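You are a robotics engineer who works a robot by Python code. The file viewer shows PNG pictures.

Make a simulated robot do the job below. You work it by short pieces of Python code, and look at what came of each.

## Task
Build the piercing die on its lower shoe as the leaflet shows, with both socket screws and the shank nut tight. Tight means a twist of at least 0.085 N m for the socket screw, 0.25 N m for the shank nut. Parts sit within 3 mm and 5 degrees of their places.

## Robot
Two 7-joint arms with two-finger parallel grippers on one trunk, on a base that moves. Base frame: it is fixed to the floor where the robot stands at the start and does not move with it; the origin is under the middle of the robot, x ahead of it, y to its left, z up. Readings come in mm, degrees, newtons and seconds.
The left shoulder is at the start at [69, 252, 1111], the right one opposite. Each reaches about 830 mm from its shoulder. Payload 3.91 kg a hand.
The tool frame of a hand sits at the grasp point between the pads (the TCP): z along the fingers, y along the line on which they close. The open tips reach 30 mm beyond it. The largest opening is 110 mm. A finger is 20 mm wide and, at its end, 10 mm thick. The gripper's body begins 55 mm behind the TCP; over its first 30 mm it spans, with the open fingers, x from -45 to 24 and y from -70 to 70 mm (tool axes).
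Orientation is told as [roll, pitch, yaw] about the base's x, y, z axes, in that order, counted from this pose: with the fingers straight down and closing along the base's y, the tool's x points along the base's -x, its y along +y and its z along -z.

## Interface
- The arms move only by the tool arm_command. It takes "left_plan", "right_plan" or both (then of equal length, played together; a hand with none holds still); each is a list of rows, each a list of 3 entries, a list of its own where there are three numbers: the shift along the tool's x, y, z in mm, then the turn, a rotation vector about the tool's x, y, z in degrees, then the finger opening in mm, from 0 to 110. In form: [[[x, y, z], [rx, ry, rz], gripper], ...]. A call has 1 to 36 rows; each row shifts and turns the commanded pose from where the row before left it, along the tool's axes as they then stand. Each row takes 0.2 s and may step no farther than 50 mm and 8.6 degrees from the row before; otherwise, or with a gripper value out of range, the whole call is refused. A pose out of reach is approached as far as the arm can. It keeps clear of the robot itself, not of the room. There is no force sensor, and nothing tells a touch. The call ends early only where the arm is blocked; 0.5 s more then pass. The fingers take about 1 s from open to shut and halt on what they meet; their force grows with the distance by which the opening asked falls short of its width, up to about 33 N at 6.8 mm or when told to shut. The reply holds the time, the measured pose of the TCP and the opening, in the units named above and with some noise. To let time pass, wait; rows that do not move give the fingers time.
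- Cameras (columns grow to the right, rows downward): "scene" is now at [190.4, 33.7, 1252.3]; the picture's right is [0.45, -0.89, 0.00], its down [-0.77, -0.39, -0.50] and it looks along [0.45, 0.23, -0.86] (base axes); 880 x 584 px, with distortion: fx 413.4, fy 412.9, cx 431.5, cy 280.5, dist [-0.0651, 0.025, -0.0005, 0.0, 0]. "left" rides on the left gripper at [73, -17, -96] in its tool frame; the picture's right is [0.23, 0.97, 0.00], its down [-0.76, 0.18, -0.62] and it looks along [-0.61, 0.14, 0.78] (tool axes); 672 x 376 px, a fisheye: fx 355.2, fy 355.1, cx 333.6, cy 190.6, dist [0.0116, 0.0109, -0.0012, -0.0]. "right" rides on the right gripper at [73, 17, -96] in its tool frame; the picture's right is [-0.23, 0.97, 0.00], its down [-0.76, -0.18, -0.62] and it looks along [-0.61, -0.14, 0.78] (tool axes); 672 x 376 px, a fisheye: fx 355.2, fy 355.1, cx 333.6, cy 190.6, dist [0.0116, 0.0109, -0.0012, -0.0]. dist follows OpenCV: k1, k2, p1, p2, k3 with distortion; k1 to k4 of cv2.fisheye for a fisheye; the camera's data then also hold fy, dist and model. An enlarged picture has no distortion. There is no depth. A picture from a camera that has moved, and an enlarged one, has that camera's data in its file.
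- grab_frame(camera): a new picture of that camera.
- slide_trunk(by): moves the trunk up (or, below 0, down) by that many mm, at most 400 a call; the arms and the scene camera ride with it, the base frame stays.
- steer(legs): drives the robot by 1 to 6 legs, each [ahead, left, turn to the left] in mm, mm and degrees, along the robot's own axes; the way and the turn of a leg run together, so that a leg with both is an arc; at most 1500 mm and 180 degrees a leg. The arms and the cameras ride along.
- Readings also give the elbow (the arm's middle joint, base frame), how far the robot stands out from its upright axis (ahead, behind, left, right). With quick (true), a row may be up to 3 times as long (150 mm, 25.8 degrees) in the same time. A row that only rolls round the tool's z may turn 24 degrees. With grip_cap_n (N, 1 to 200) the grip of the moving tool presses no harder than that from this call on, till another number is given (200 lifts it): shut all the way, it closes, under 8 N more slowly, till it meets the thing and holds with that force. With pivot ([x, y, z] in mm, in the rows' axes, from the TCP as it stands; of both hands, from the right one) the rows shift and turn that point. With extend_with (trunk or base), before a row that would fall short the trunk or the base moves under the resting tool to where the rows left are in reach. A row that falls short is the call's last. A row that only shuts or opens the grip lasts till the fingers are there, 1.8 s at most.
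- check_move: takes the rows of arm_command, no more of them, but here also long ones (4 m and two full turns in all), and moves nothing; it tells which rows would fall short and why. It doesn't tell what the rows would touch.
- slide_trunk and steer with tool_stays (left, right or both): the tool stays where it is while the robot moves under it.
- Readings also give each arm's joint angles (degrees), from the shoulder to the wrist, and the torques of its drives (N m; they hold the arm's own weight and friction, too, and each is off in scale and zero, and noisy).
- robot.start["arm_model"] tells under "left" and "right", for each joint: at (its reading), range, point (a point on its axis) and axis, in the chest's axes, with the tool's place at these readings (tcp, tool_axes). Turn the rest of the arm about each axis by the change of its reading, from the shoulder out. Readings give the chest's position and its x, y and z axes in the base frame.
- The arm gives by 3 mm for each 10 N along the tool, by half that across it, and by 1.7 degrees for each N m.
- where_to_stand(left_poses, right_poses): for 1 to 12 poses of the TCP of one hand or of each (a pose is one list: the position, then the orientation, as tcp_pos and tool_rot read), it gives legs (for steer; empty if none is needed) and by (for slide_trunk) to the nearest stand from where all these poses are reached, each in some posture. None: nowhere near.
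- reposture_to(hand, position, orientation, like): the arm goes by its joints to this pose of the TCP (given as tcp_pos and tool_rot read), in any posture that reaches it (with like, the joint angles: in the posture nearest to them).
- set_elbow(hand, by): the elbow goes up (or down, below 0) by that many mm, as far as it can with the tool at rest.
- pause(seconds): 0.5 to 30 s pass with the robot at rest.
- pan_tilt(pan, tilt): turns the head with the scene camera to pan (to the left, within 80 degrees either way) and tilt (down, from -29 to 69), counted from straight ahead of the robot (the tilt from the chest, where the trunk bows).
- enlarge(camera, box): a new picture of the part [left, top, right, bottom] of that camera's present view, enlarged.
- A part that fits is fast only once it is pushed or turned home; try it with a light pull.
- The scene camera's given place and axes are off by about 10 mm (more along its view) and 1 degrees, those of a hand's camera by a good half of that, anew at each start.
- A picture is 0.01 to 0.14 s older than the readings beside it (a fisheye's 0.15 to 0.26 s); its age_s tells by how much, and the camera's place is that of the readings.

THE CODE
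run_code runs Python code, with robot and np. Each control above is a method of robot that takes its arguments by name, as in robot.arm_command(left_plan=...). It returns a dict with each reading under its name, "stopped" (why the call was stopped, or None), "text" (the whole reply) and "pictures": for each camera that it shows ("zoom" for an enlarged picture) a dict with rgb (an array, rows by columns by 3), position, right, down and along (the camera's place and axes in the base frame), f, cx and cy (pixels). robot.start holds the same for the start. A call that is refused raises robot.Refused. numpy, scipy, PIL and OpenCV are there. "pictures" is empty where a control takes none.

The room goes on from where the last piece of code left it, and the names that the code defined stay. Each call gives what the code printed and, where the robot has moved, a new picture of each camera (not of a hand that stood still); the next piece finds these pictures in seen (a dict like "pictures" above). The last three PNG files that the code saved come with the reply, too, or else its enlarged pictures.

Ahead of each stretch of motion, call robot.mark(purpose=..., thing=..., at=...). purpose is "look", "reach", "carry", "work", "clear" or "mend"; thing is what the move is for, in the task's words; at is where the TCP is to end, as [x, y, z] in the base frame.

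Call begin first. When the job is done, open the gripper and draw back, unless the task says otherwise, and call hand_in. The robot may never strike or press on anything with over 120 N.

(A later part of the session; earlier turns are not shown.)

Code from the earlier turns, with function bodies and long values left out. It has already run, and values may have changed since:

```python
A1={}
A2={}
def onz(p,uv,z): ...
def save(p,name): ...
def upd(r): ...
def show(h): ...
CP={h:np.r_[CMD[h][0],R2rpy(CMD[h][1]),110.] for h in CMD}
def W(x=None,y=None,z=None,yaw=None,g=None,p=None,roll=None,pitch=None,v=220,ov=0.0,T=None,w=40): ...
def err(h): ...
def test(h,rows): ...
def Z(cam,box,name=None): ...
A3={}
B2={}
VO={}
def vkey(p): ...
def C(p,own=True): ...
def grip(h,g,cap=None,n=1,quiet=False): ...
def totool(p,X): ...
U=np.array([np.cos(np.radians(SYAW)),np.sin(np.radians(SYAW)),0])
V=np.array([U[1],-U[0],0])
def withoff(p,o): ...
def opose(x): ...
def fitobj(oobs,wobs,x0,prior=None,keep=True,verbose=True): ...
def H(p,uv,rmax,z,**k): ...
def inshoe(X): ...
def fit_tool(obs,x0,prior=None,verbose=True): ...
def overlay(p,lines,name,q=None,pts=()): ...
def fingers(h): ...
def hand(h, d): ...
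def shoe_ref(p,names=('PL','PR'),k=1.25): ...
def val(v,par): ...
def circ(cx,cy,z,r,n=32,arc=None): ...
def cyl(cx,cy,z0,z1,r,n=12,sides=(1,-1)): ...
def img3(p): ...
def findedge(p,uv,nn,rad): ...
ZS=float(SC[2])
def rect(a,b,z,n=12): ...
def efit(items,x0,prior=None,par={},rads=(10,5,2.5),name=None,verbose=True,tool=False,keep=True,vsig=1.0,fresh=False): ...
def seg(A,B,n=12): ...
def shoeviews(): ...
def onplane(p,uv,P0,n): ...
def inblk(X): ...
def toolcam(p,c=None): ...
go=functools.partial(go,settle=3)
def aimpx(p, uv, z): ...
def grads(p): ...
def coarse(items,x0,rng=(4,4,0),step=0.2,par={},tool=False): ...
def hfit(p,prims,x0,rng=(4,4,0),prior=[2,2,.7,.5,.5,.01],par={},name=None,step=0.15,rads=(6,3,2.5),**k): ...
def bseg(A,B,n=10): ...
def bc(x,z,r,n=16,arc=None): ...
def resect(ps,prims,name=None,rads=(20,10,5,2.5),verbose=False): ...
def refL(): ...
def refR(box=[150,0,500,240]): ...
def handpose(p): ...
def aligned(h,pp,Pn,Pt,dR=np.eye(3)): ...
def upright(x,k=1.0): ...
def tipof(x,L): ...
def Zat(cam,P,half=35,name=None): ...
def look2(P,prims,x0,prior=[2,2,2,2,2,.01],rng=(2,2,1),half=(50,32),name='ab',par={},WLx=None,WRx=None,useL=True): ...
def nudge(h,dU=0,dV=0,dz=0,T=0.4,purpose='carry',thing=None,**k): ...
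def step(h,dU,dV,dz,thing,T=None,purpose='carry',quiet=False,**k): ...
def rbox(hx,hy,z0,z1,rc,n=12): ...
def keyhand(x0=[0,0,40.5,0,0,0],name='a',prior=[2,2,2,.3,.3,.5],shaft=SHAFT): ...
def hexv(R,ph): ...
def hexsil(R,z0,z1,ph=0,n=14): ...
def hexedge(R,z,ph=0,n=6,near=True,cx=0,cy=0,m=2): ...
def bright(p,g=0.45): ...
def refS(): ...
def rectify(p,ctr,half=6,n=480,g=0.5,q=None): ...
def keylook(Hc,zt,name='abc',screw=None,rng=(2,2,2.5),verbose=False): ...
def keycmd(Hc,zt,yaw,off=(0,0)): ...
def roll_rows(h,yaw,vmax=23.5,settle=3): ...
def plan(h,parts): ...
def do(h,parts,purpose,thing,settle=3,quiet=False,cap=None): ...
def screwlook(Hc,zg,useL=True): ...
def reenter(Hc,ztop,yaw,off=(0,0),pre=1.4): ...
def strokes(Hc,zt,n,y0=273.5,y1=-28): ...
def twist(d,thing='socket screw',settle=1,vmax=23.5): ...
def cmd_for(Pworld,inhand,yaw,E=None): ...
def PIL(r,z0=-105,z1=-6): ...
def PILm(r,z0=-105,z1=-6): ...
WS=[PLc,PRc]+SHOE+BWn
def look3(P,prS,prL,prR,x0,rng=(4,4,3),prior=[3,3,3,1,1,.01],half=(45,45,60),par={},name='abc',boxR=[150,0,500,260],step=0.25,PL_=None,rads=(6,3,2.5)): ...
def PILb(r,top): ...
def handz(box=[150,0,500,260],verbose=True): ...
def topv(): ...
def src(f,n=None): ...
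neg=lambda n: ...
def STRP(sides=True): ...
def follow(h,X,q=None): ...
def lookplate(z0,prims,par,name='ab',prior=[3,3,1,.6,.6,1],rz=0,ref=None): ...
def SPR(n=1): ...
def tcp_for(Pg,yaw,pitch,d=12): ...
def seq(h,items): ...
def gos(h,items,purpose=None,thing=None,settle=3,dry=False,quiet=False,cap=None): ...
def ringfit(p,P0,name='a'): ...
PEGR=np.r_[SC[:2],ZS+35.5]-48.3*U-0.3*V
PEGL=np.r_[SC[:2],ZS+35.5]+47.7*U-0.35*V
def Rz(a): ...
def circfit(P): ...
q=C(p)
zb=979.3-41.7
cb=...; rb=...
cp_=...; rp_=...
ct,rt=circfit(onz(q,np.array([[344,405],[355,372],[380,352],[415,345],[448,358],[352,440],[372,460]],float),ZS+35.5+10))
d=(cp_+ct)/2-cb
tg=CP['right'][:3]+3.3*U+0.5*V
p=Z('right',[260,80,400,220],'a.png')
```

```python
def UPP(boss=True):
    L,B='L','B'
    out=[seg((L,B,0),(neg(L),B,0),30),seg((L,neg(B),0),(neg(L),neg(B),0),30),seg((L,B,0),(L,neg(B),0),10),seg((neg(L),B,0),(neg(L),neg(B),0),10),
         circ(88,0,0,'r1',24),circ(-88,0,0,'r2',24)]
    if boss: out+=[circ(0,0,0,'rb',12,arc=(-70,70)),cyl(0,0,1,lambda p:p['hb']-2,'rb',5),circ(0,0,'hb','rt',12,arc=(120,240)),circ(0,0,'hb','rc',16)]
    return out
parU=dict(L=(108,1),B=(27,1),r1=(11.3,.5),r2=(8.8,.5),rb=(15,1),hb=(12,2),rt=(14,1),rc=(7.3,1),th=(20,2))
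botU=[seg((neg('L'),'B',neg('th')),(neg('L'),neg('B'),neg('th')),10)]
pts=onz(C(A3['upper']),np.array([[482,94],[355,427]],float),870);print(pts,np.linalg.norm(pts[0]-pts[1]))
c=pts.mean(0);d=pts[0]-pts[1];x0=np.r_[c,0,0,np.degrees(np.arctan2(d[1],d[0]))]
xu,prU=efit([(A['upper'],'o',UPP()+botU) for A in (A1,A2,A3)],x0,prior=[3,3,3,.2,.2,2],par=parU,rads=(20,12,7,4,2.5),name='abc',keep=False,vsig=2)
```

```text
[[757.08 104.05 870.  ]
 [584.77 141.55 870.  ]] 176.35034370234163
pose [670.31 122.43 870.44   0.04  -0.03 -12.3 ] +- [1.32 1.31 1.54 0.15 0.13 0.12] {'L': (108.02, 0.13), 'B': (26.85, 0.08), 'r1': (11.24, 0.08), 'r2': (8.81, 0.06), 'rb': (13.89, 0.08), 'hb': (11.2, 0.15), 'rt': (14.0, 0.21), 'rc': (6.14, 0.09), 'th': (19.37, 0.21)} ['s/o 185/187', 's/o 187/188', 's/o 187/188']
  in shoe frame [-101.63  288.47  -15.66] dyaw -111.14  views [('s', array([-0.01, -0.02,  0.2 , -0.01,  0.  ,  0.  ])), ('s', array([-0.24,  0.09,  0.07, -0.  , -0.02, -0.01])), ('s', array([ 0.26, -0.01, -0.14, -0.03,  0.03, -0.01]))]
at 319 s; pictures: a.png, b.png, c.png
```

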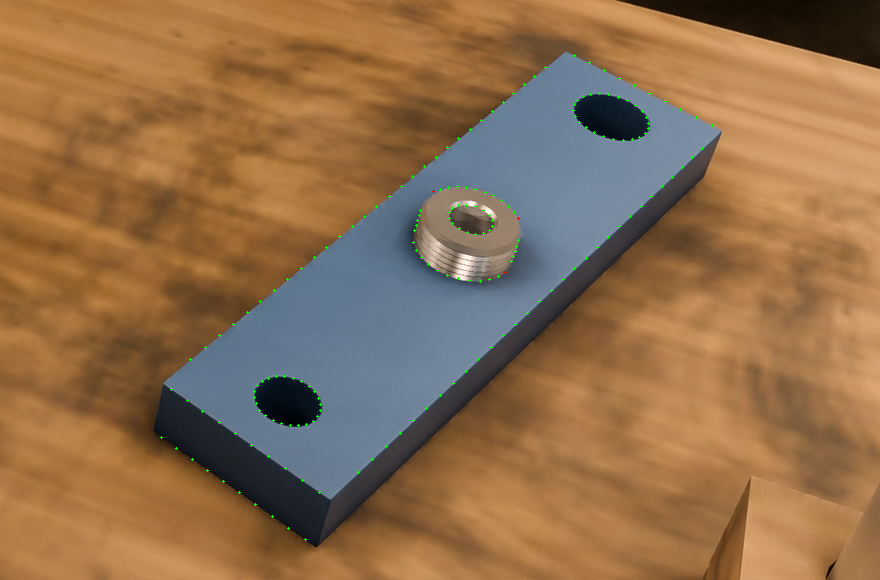

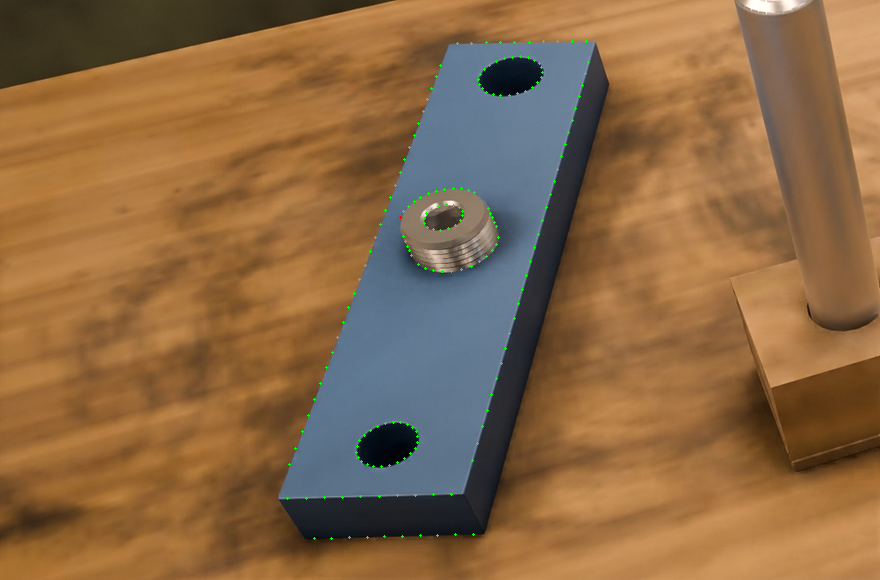

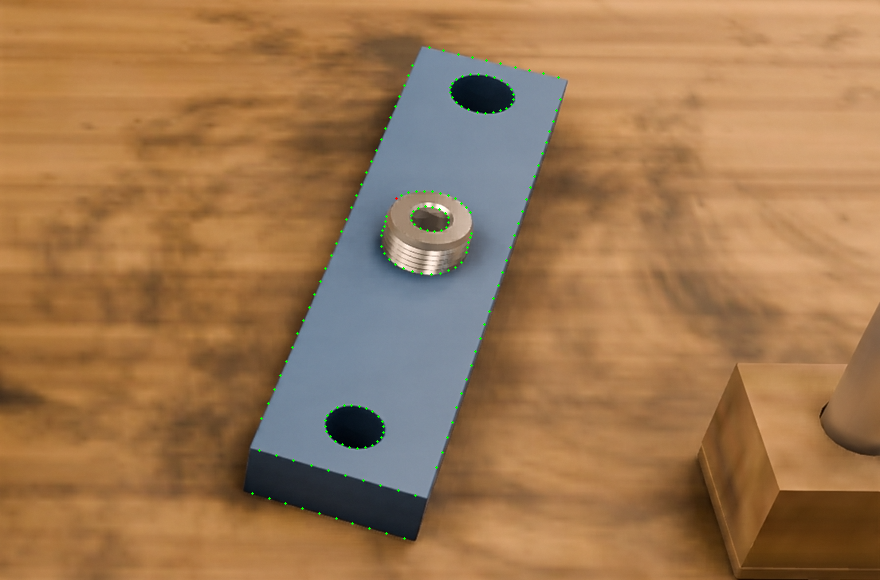

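```python
save(A3['nut'],'a.png');save(A1['nut'],'b.png')
print(onz(C(B2['Lnut']),np.array([[175,238]],float),891),onz(C(B2['Lnut']),np.array([[506,548]],float),905))
def pad(X,rows,n):
    k=n-len(rows);return np.r_[X,np.tile(X[-1],(k,1))],rows+[[[0,0,0],[0,0,0],rows[-1][2]]]*k
def both(itR,itL,purpose,thing,settle=3,dry=False,at='right'):
    XR,rR=seq('right',itR);XL,rL=seq('left',itL);n=max(len(rR),len(rL))+settle
    XR,rR=pad(XR,rR,n);XL,rL=pad(XL,rL,n)
    for h,r in (('right',rR),('left',rL)):
        t=test(h,r)
        if dry or 'every row' not in t:
            print(h,n,t)
            if not dry: raise RuntimeError('not in reach')
    if dry: return XR,XL
    robot.mark(purpose=purpose,thing=thing,at=[float(v) for v in (XR if at=='right' else XL)[-1,:3]])
    for i in range(0,n,36):
        r=robot.arm_command(right_plan=rR[i:i+36],left_plan=rL[i:i+36]);upd(r);j=min(i+36,n)-1;CP['right']=XR[j].copy();CP['left']=XL[j].copy()
        if r['stopped'] or 'short' in r['text']: print('STOP',r['text']);raise RuntimeError('stopped')
    for h in ('right','left'): show(h);print('  meas-cmd',err(h))
itR=[(0,0.4,dict(g=41)),(0.5,1.3,dict(z=1046)),(1.5,3.6,dict(p=[668.8,122],yaw=-12.3,pitch=0,g=78)),(3.2,2.2,dict(z=920))]
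X=gos('right',itR,dry=True)
for x,(q_,P,ok) in list(zip(X,follow('right',X)))[::2]: print(x.round(),ok,q_.round(),P[3].round(),P[5].round())
```

```text
[[352.62 547.53 891.  ]] [[363.9  637.74 905.  ]]
31 rows: every row is in reach
[376. 141. 965.   0.  34.  80.  19.] True [ 138.   18. -108.  114.  122. -101.   33.] [ 491.  -35. 1210.] [ 395.  245. 1123.]
[376. 141. 966.   0.  34.  80.  41.] True [ 138.   18. -108.  114.  122. -101.   33.] [ 491.  -35. 1210.] [ 395.  245. 1123.]
[376. 141. 988.   0.  34.  80.  41.] True [ 140.   19. -106.  114.  124. -103.   33.] [ 488.  -39. 1222.] [ 395.  245. 1145.]
[ 376.  141. 1024.    0.   34.   80.   41.] True [ 144.   19. -104.  113.  128. -106.   32.] [ 481.  -45. 1241.] [ 395.  245. 1182.]
[ 379.  141. 1046.    0.   34.   79.   41.] True [ 146.   20. -102.  111.  130. -108.   32.] [ 478.  -51. 1251.] [ 399.  244. 1204.]
[ 397.  139. 1046.    0.   32.   73.   44.] True [ 146.   23. -103.  109.  130. -107.   33.] [ 480.  -66. 1249.] [ 426.  235. 1208.]
[ 429.  137. 1046.    0.   28.   63.   48.] True [ 146.   27. -105.  106.  129. -105.   36.] [ 483.  -90. 1244.] [ 469.  217. 1214.]
[ 472.  135. 1046.    0.   23.   50.   53.] True [ 146.   31. -106.  100.  127. -102.   40.] [ 484. -115. 1239.] [ 519.  191. 1221.]
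[ 520.  132. 1046.    0.   17.   35.   59.] True [ 146.   34. -108.   95.  124.  -99.   45.] [ 484. -134. 1236.] [ 566.  164. 1227.]
[ 568.  128. 1033.    0.   12.   19.   65.] True [ 145.   36. -111.   89.  121.  -93.   53.] [ 485. -143. 1229.] [ 604.  141. 1219.]
[ 612.  126. 1005.    0.    7.    6.   71.] True [ 143.   37. -114.   85.  116.  -87.   61.] [ 489. -144. 1218.] [ 633.  128. 1194.]
[645. 124. 971.   0.   3.  -5.  75.] True [ 141.   36. -117.   81.  112.  -81.   68.] [ 494. -138. 1204.] [ 654.  123. 1161.]
[664. 122. 940.   0.   0. -11.  77.] True [ 138.   35. -118.   79.  110.  -77.   73.] [ 499. -130. 1191.] [ 666.  122. 1130.]
[669. 122. 922.   0.   0. -12.  78.] True [ 136.   34. -119.   78.  108.  -75.   74.] [ 501. -127. 1183.] [ 669.  122. 1112.]
[669. 122. 920.   0.   0. -12.  78.] True [ 136.   34. -119.   78.  108.  -75.   74.] [ 501. -127. 1182.] [ 669.  122. 1110.]
[669. 122. 920.   0.   0. -12.  78.] True [ 136.   34. -119.   78.  108.  -75.   74.] [ 501. -127. 1182.] [ 669.  122. 1110.]
at 319 s; pictures: scene, a.png, b.png
```

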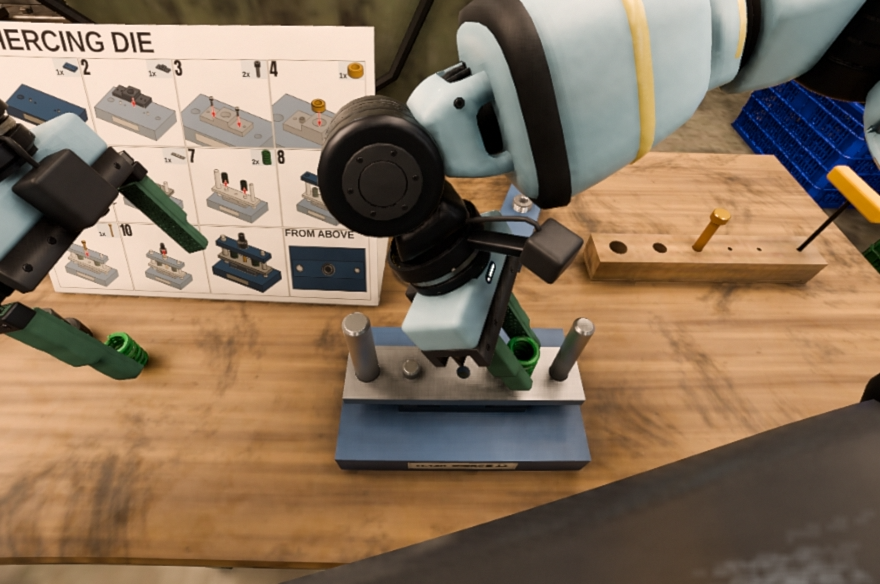

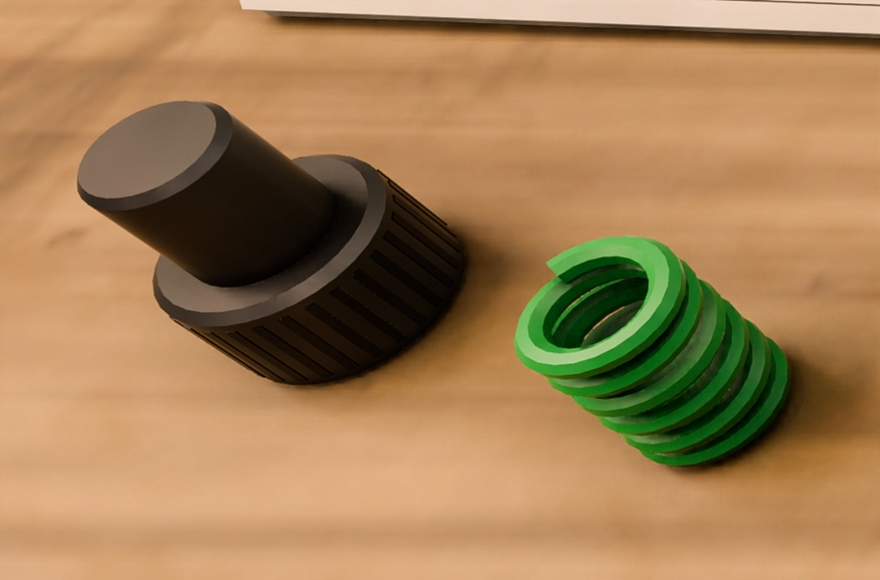

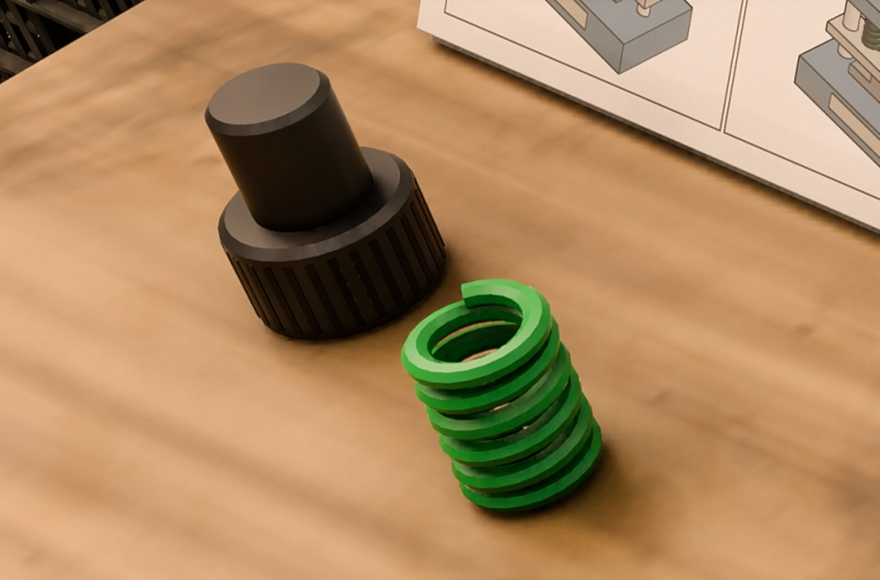

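```python
gos('right',[(0,0.4,dict(g=41)),(0.6,1.3,dict(z=1046))],'clear','right spring',settle=0,quiet=True)
itR=[(0,3.6,dict(p=[668.8,122],yaw=-12.3,pitch=0,g=78)),(1.7,2.2,dict(z=920))]
itL=[(0,2.2,dict(p=[352.6,546.5],yaw=-81.15,pitch=0,g=54)),(0.9,2.0,dict(z=938))]
both(itR,itL,'reach','left spring and upper shoe',at='left')
p=Z('left',[240,40,440,260],'a.png');Zat('scene',PEGR+[0,0,20],40,'b.png');Zat('scene',[353,546,890],50,'c.png')
```

```text
right [670.0, 121.6, 917.6] [0.0, 0.2, -12.2] w 78.1 q [138.2, 33.1, -123.8, 77.9, 111.7, -72.0, 72.6] tau [20.09, -1.32, 7.55, -2.0, 0.1, -0.06, 0.03] stopped None t 326.5
  meas-cmd [ 1.2  -0.4  -2.4   0.04  0.2   0.1 ]
left [353.9, 546.5, 938.6] [0.0, 0.0, -81.2] w 54.0 q [108.9, 51.7, -74.4, 109.4, 86.7, -99.4, -48.4] tau [17.34, 0.9, 7.75, -0.5, -0.01, -0.05, 0.02] stopped None t 326.5
  meas-cmd [ 1.3   0.    0.6   0.    0.   -0.05]
at 327 s; pictures: scene, right, left, a.png, b.png, c.png
```

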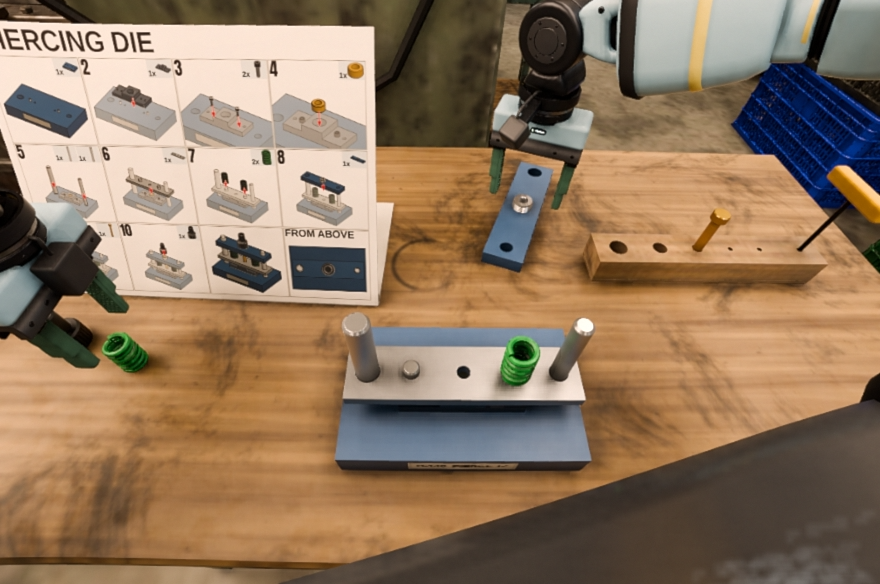

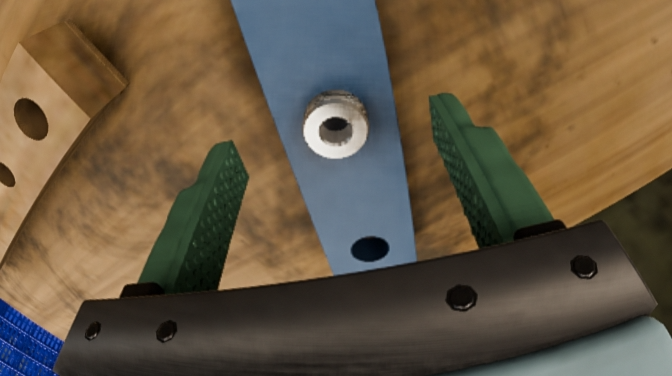

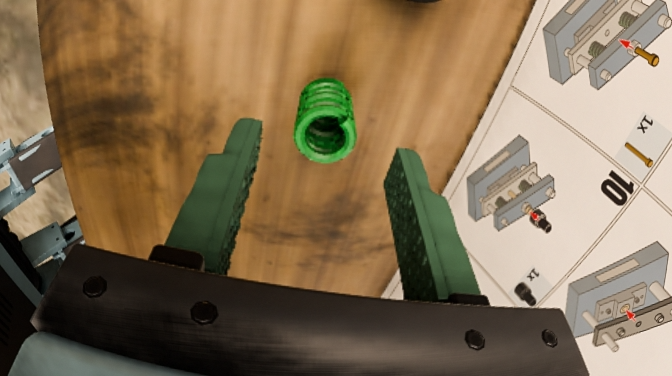

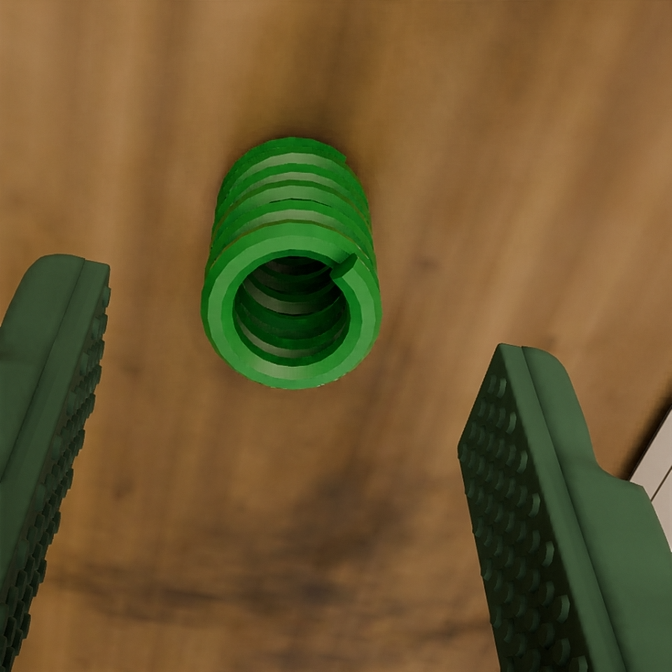

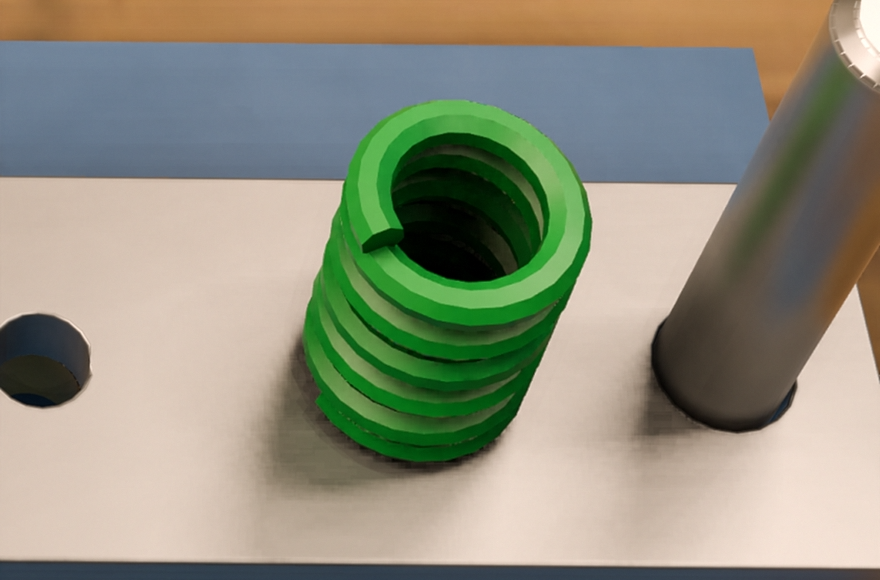

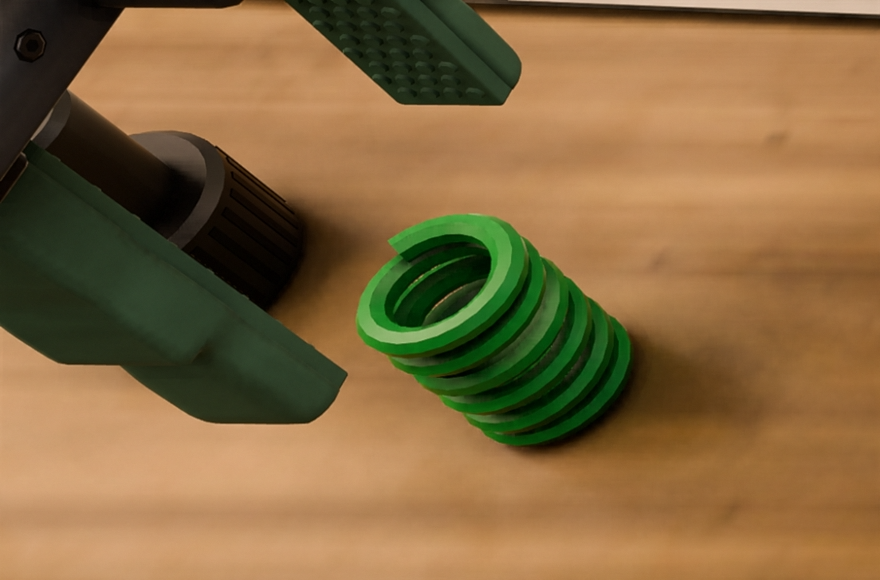

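```python
parP=dict(ro=(14.4,.1),ri=(9.45,.15),h=(42,1.5))
xl,prP=hfit(p,SPR(),[0,-1,-47.5,0,0,0],rng=(5,5,0),prior=[4,4,1,.2,.2,.01],par=parP,name='a',step=0.3,rads=(10,6,4))
Sw,_=refS();q=Zat('scene',[353,546,880],40)
x,prP2=efit([(q,'o',SPR()),(p,'o',SPR()),(Sw,'w',WS)],[352.6,546.5,891,0,0,0],prior=[3,3,2,.1,.1,.01],par=parP,rads=(20,10,6,4),name='b--')
q=Zat('scene',PEGR+[0,0,20],40)
x,prP2=efit([(q,'o',SPR()),(Sw,'w',WS)],np.r_[PEGR[:2],PEGR[2]+41,0,0,0],prior=[1,1,2,.1,.1,.01],par=parP,rads=(20,10,6,4),name='c-')
```

```text
pose [  1.56  -0.81 -47.02  -0.02  -0.01   0.  ] +- [0.43 0.11 0.72 0.16 0.19 0.01] {'ro': (14.44, 0.08), 'ri': (9.51, 0.09), 'h': (41.65, 0.63)} ['l/o 58/81']
pose [352.86 545.2  890.73   0.01   0.    -0.  ] +- [0.44 0.67 0.71 0.1  0.09 0.01] {'ro': (14.38, 0.05), 'ri': (9.55, 0.09), 'h': (38.0, 0.34)} ['s/o 35/72', 'l/o 47/79', 's/w 86/154']
  in shoe frame [364.93  39.81   4.64] dyaw -98.85  views [('s', array([ 0.01, -0.02, -0.01, -0.01, -0.02,  0.02])), ('l', array([-0.44, -0.47,  0.34,  0.03, -0.04, -0.01]))]
pose [376.62 131.   962.2   -0.01  -0.     0.  ] +- [0.66 0.25 1.1  0.09 0.1  0.01] {'ro': (14.42, 0.06), 'ri': (9.44, 0.09), 'h': (41.28, 0.37)} ['s/o 58/79', 's/w 93/155']
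  in shoe frame [-48.    -0.41  76.11] dyaw -98.85  views [('s', array([ 0.03,  0.09,  0.24, -0.  , -0.01, -0.  ]))]
at 327 s; pictures: a.png, b.png, c.png
```

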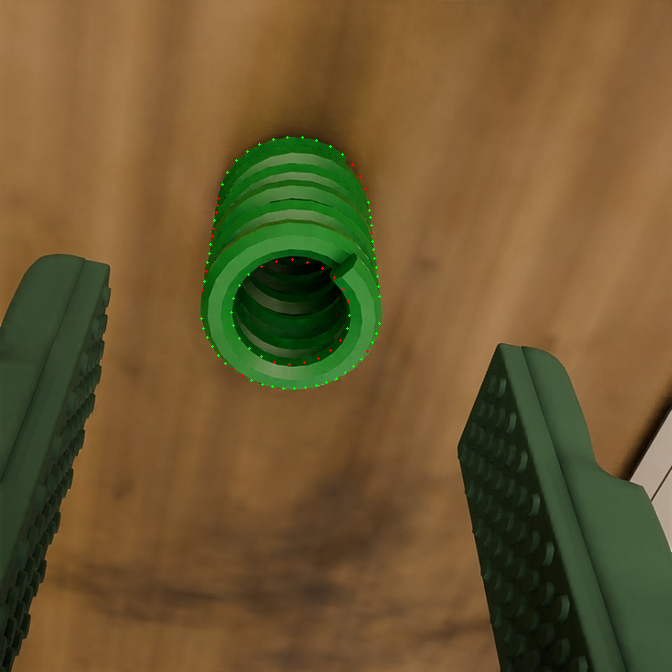

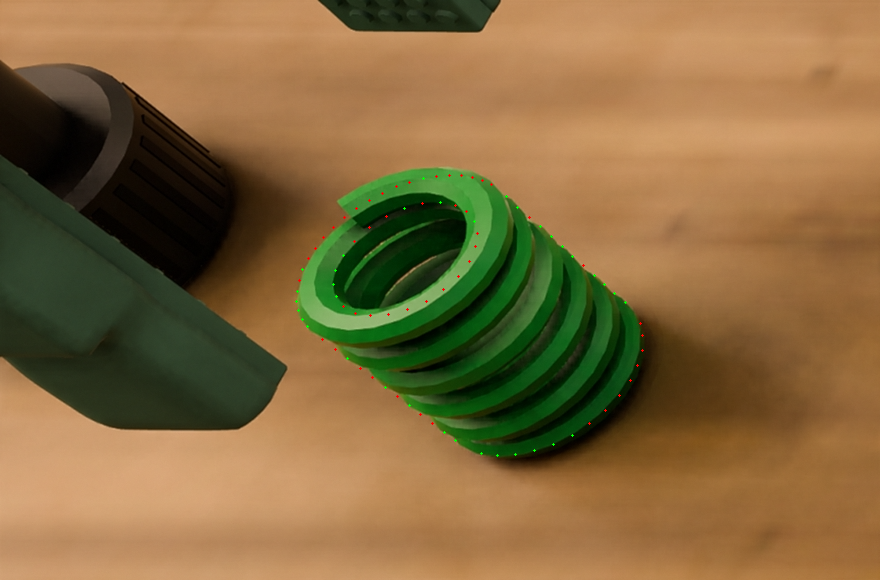

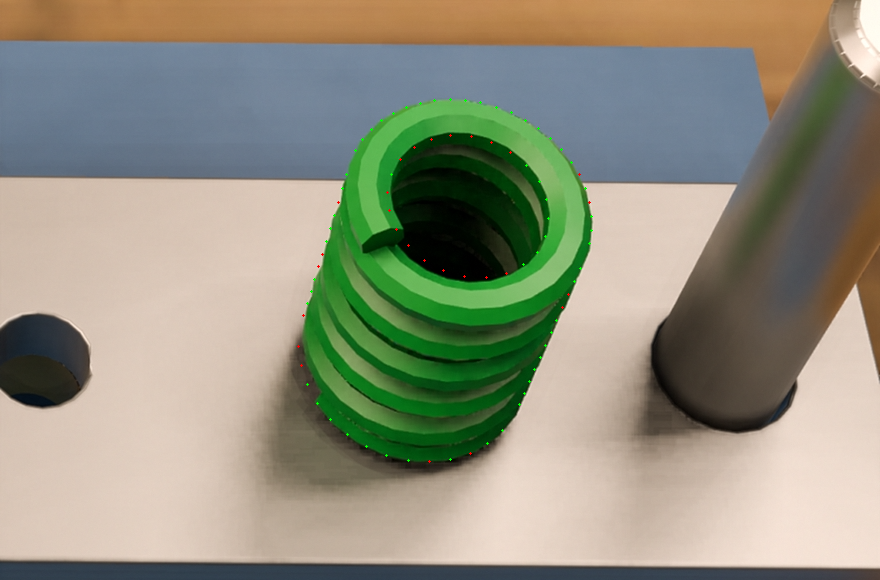

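```python
tg=CP['left'][:3]+hand('left',[1.4,-0.7,-39])
go('left',[W(p=tg[:2],T=0.6),W(z=tg[2],g=42,T=1.2,ov=0.95)],'reach','left spring',settle=2)
grip('left',0,n=2)
p=Z('left',[240,60,440,260])
xl,prP=hfit(p,SPR(),[0,0,-8,0,0,0],rng=(4,4,0),prior=[4,4,1,.2,.2,.01],par=parP,name='a',step=0.3,rads=(10,6,4))
```

```text
left [351.8, 544.3, 900.0] [0.0, 0.1, -81.1] w 42.1 q [104.8, 51.9, -76.0, 109.8, 82.7, -95.6, -48.5] tau [17.06, 1.89, 7.87, 0.05, 0.03, -0.04, 0.02] stopped None t 328.4
  meas-cmd [-0.32 -0.71  1.    0.1   0.02  0.05]
left [351.8, 544.3, 900.1] [0.0, 0.1, -81.1] w 27.7 q [104.8, 51.9, -76.0, 109.8, 82.7, -95.7, -48.5] tau [17.31, 1.24, 7.67, 0.06, -0.01, -0.03, 0.04] stopped None t 329.2
  meas-cmd [-0.32 -0.71  1.1   0.1   0.02  0.05]
pose [ 1.    0.19 -8.29 -0.    0.05  0.  ] +- [0.47 0.12 0.6  0.16 0.19 0.01] {'ro': (14.35, 0.08), 'ri': (9.5, 0.09), 'h': (43.23, 0.48)} ['l/o 47/76']
at 329 s; pictures: scene, left, a.png
```

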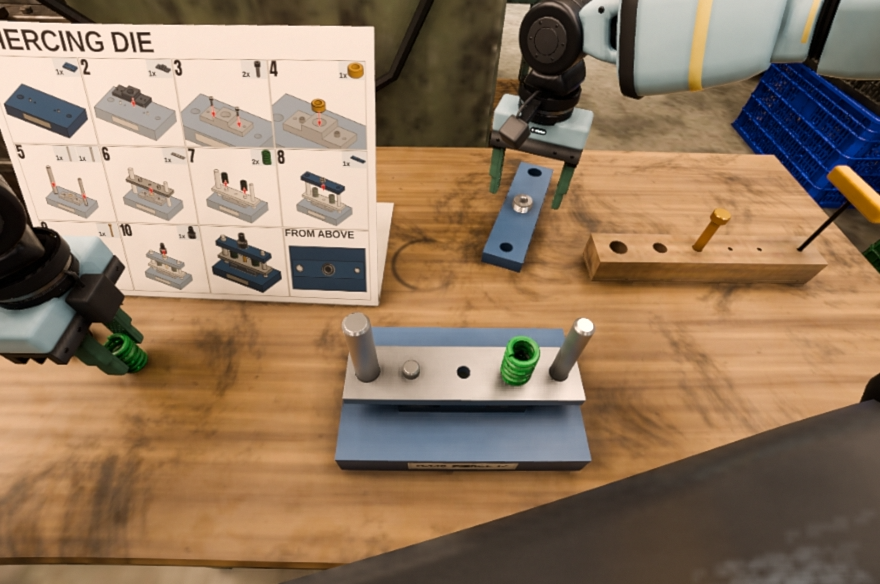

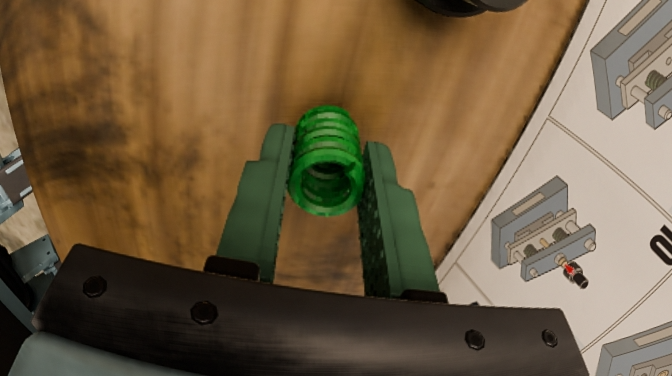

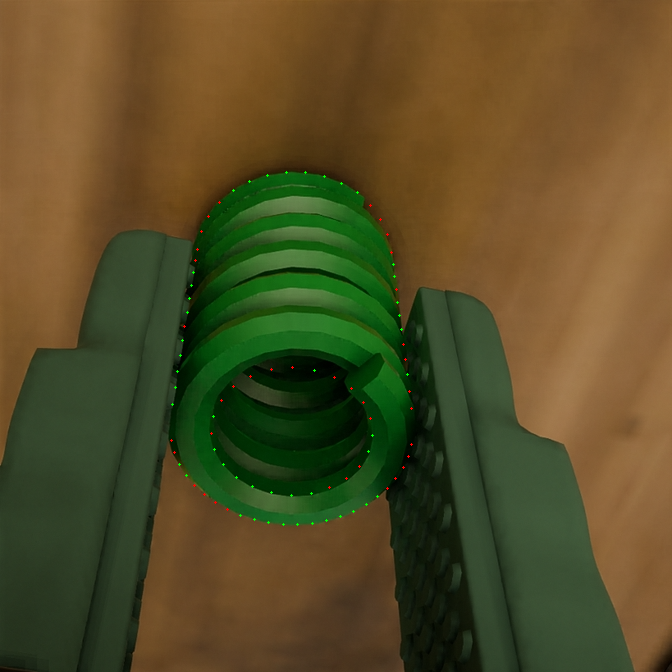

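```python
tg=PEGL-Rz(-81.15)@np.array([0.7,0.1,-50])-[0.3,-0.3,0.8];print(tg)
its=[(0,2.0,dict(z=1068)),(0.7,2.4,dict(p=tg[:2])),(2.8,1.5,dict(z=tg[2]+17))]
X=gos('left',its,dry=True,settle=0);print(X[:,:3].round())
```

```text
[361.46 226.54 970.79]
22 rows: every row is in reach
[[ 352.  545.  903.]
 [ 352.  545.  914.]
 [ 352.  545.  932.]
 [ 352.  544.  955.]
 [ 352.  535.  980.]
 [ 353.  515. 1006.]
 [ 354.  488. 1030.]
 [ 355.  454. 1049.]
 [ 356.  415. 1062.]
 [ 357.  374. 1068.]
 [ 358.  335. 1068.]
 [ 359.  298. 1068.]
 [ 360.  267. 1068.]
 [ 361.  244. 1068.]
 [ 361.  230. 1066.]
 [ 361.  227. 1059.]
 [ 361.  227. 1046.]
 [ 361.  227. 1031.]
 [ 361.  227. 1014.]
 [ 361.  227. 1000.]
 [ 361.  227.  991.]
 [ 361.  227.  988.]]
at 329 s; pictures: scene
```

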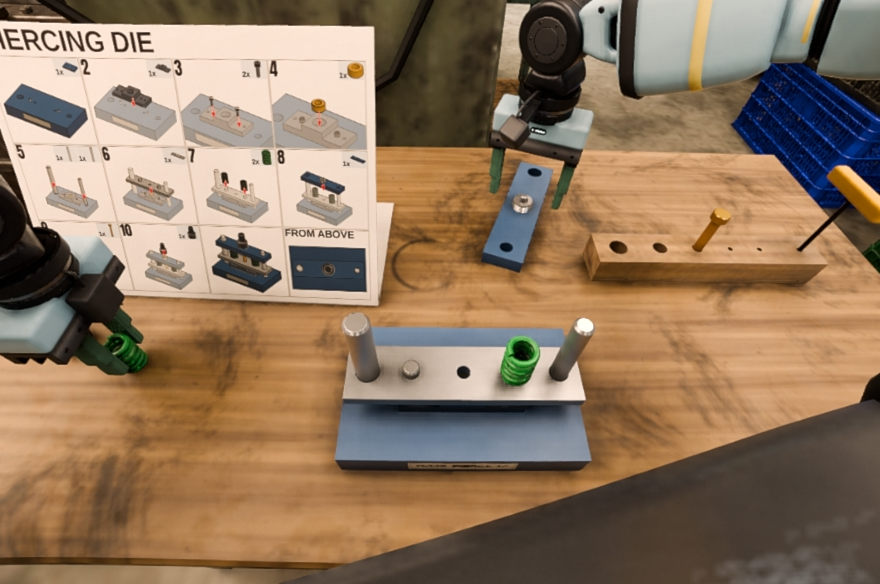

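```python
gos('left',its,'carry','left spring')
p=Z('left',[240,20,440,240],'a.png');q=Zat('scene',PEGL+[0,0,20],40,'b.png')
```

```text
left [362.3, 226.3, 986.5] [0.0, 0.1, -81.2] w 27.7 q [128.4, 8.0, -87.0, 109.2, 100.2, -91.0, -3.5] tau [18.0, 0.94, 7.95, -2.64, 0.01, -0.08, 0.02] stopped None t 334.3
  meas-cmd [ 0.84 -0.24 -1.29  0.1   0.02 -0.05]
at 334 s; pictures: scene, left, a.png, b.png
```

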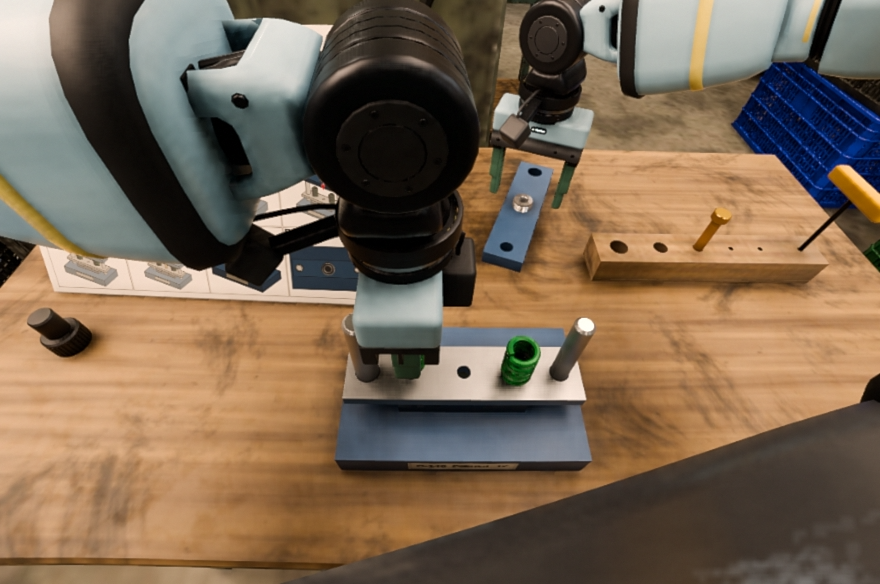

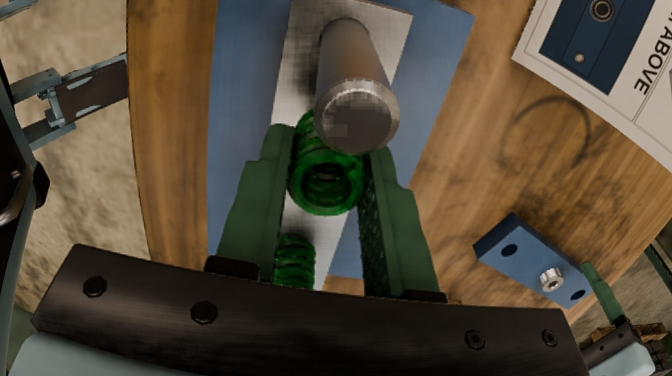

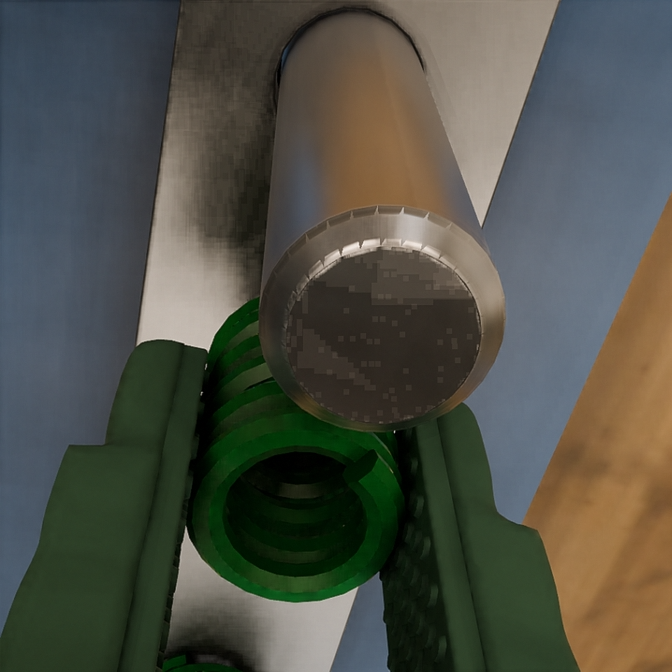

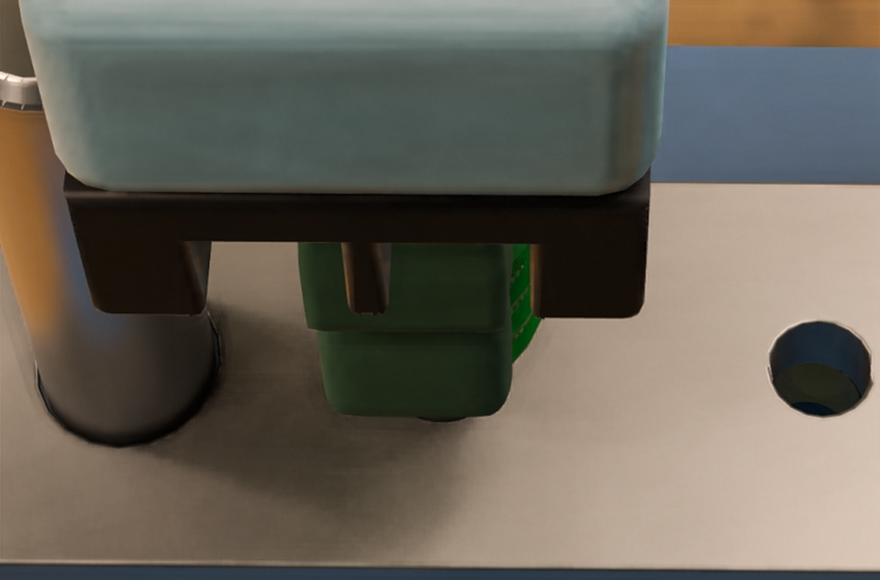

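```python
p2=Z('left',[180,0,500,300])
DIE=[seg((108,27,35.5),(20,27,35.5),20),seg((108,-27,35.5),(20,-27,35.5),20),seg((108,27,35.5),(108,-27,35.5),10),circ(88,0,118.3-2.2,10.95,24),circ(88,0,118.3,8.75,16),cyl(88,0,40,110,10.95,14),circ(88,0,35.5,11.3,10,arc=(-60,60))]
# die frame in the hand frame (yaw 180)
x0=np.array([48.0,0,ZS-986.5,0,0,180.])
xd,_=hfit([p,p2],DIE,x0,rng=(4,4,2),prior=[4,4,1.5,.3,.3,.5],name='ab',step=0.3,rads=(10,6,3))
xl2,_=hfit(p,[circ(0,0,0,14.4,24,arc=(70,290)),circ(0,0,0,9.45,16,arc=(90,270))],xl,rng=(1,1,0),prior=[2,2,.05,.01,.01,.01],step=0.3,rads=(6,4))
t,R=opose(xd);peg=t+R@[47.7,0.3,35.5];print('peg in hand',peg,'spring',xl2[:3])
```

```text
pose [  48.23   -0.49 -100.54   -0.1     0.06  180.05] +- [0.12 0.17 0.24 0.05 0.08 0.13] {} ['l/o 75/103', 'l/o 79/105']
pose [ 0.99  0.16 -8.29 -0.    0.05  0.  ] +- [0.12 0.1  0.05 0.01 0.01 0.01] {} ['l/o 27/39']
peg in hand [  0.49  -0.89 -65.09] spring [ 0.99  0.16 -8.29]
at 334 s; pictures: a.png, b.png
```

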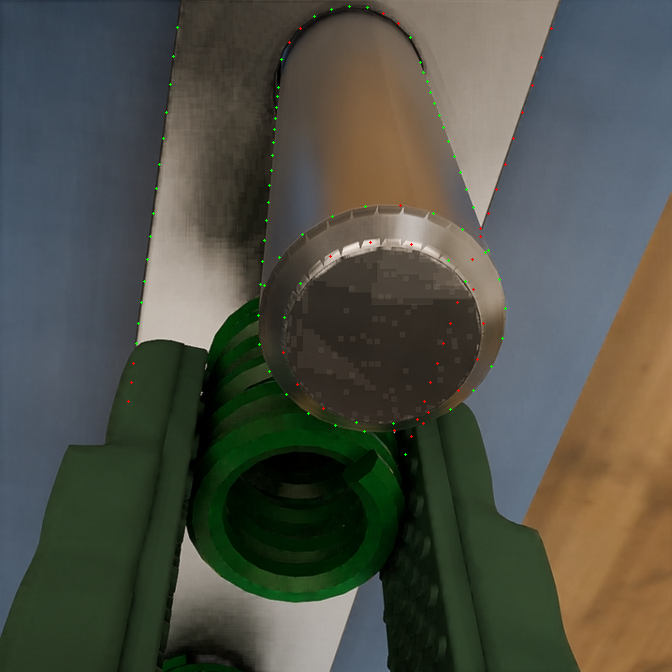

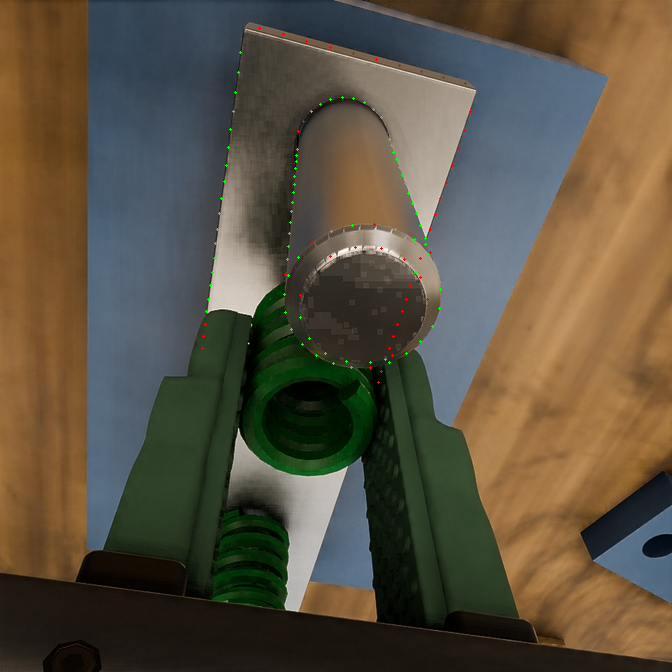

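```python
tg=CP['left'][:3]+hand('left',[-0.4,-0.8,-16])
go('left',[W(p=tg[:2],T=0.4),W(z=tg[2],T=1.1,ov=0.9)],'carry','left spring')
p=Z('left',[240,20,440,240]);p2=Z('left',[180,0,500,300])
xd,_=hfit([p,p2],DIE,xd+[0,0,15,0,0,0],rng=(2,2,4),prior=[4,4,3,.3,.3,.5],name='a-',step=0.3,rads=(10,6,3))
xl2,_=hfit(p,[circ(0,0,0,14.4,24,arc=(70,290)),circ(0,0,0,9.45,16,arc=(90,270))],xl,rng=(1,1,0),prior=[2,2,.05,.01,.01,.01],step=0.3,rads=(6,4))
t,R=opose(xd);peg=t+R@[47.7,0.3,35.5];print('peg in hand',peg,'spring',xl2[:3])
q=Zat('scene',PEGL+[0,0,20],40,'b.png')
```

```text
left [360.6, 226.8, 971.5] [0.1, -0.1, -81.2] w 27.7 q [127.0, 8.1, -88.3, 110.2, 98.2, -89.9, -2.8] tau [17.54, 0.0, 7.52, -1.18, 0.52, -0.21, 0.0] stopped None t 336.2
  meas-cmd [-0.   -0.02 -0.29 -0.08 -0.11 -0.05]
pose [ 48.4    0.62 -85.53   0.01   0.06 180.06] +- [0.11 0.23 0.18 0.05 0.07 0.17] {} ['l/o 78/90', 'l/o 75/100']
pose [ 1.05  0.23 -8.29 -0.    0.05  0.  ] +- [0.1  0.08 0.05 0.01 0.01 0.01] {} ['l/o 30/37']
peg in hand [  0.66   0.28 -50.09] spring [ 1.05  0.23 -8.29]
at 336 s; pictures: scene, left, a.png, b.png
```

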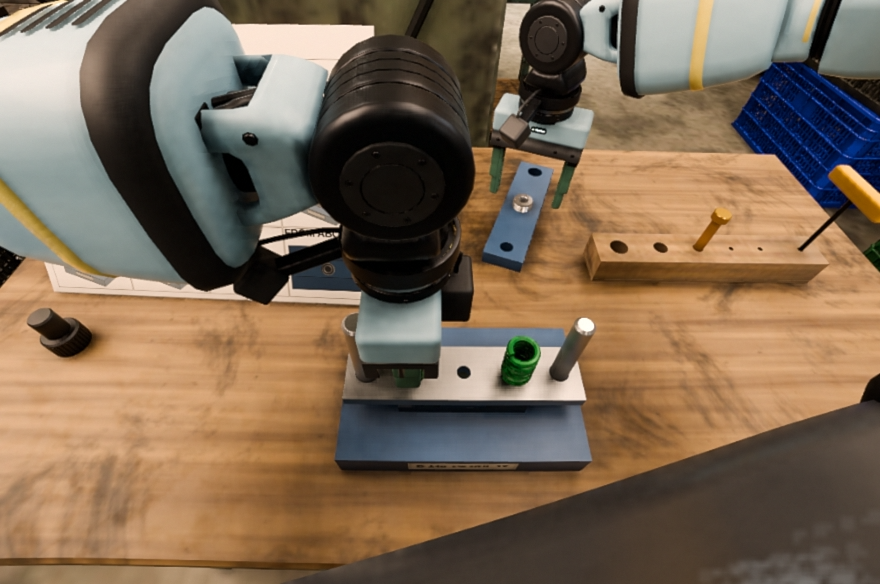

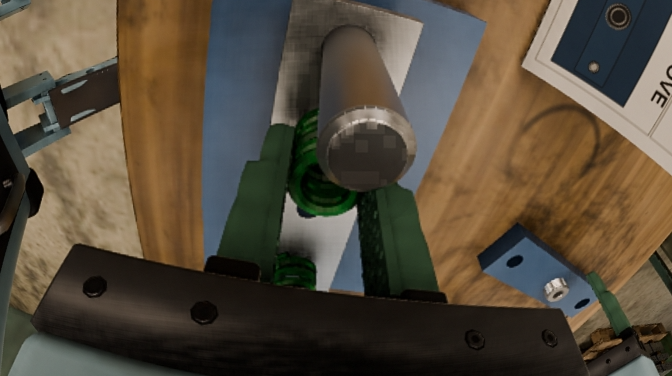

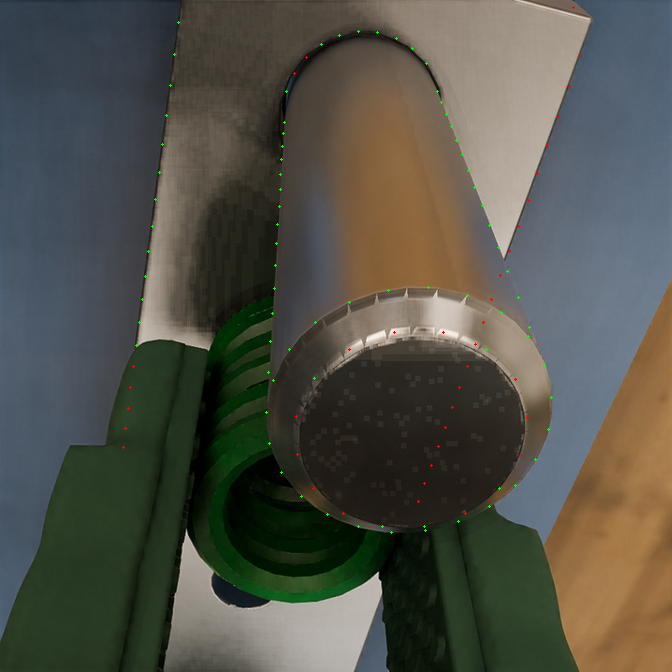

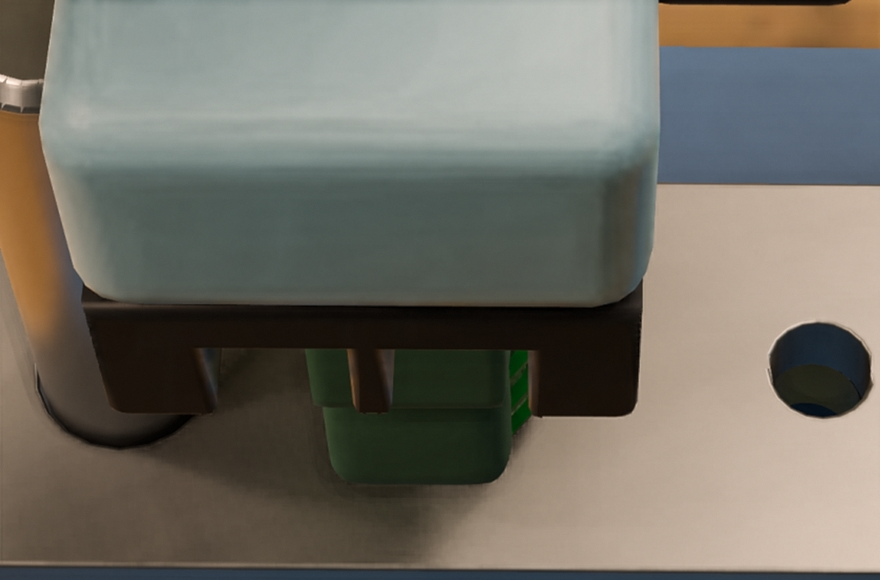

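```python
parU2={k:(v,0.15) for k,v in dict(L=108,B=26.85,r1=11.25,r2=8.8,rb=13.95,hb=11.2,rt=14,rc=6.15).items()};parU2['hb']=(11.3,.5)
def upfit(x0,rng=(3,3,3),name='a-'):
    p=Z('right',[130,0,530,300]);p2=Z('right',[230,70,450,290])
    return hfit([p,p2],UPP(),x0,rng=rng,prior=[3,3,3,1,1,2],par=parU2,name=name,step=0.3)[0]
xh=upfit([0,0,-48,0,0,0],name='ab')
```

```text
pose [  1.31   0.95 -49.28   0.32  -0.07  -0.15] +- [0.32 0.07 0.56 0.31 0.19 0.06] {'L': (107.96, 0.14), 'B': (26.88, 0.1), 'r1': (11.28, 0.08), 'r2': (8.8, 0.15), 'rb': (13.92, 0.09), 'hb': (10.95, 0.27), 'rt': (13.9, 0.12), 'rc': (6.23, 0.08)} ['r/o 122/129', 'r/o 102/118']
at 336 s; pictures: a.png, b.png
```

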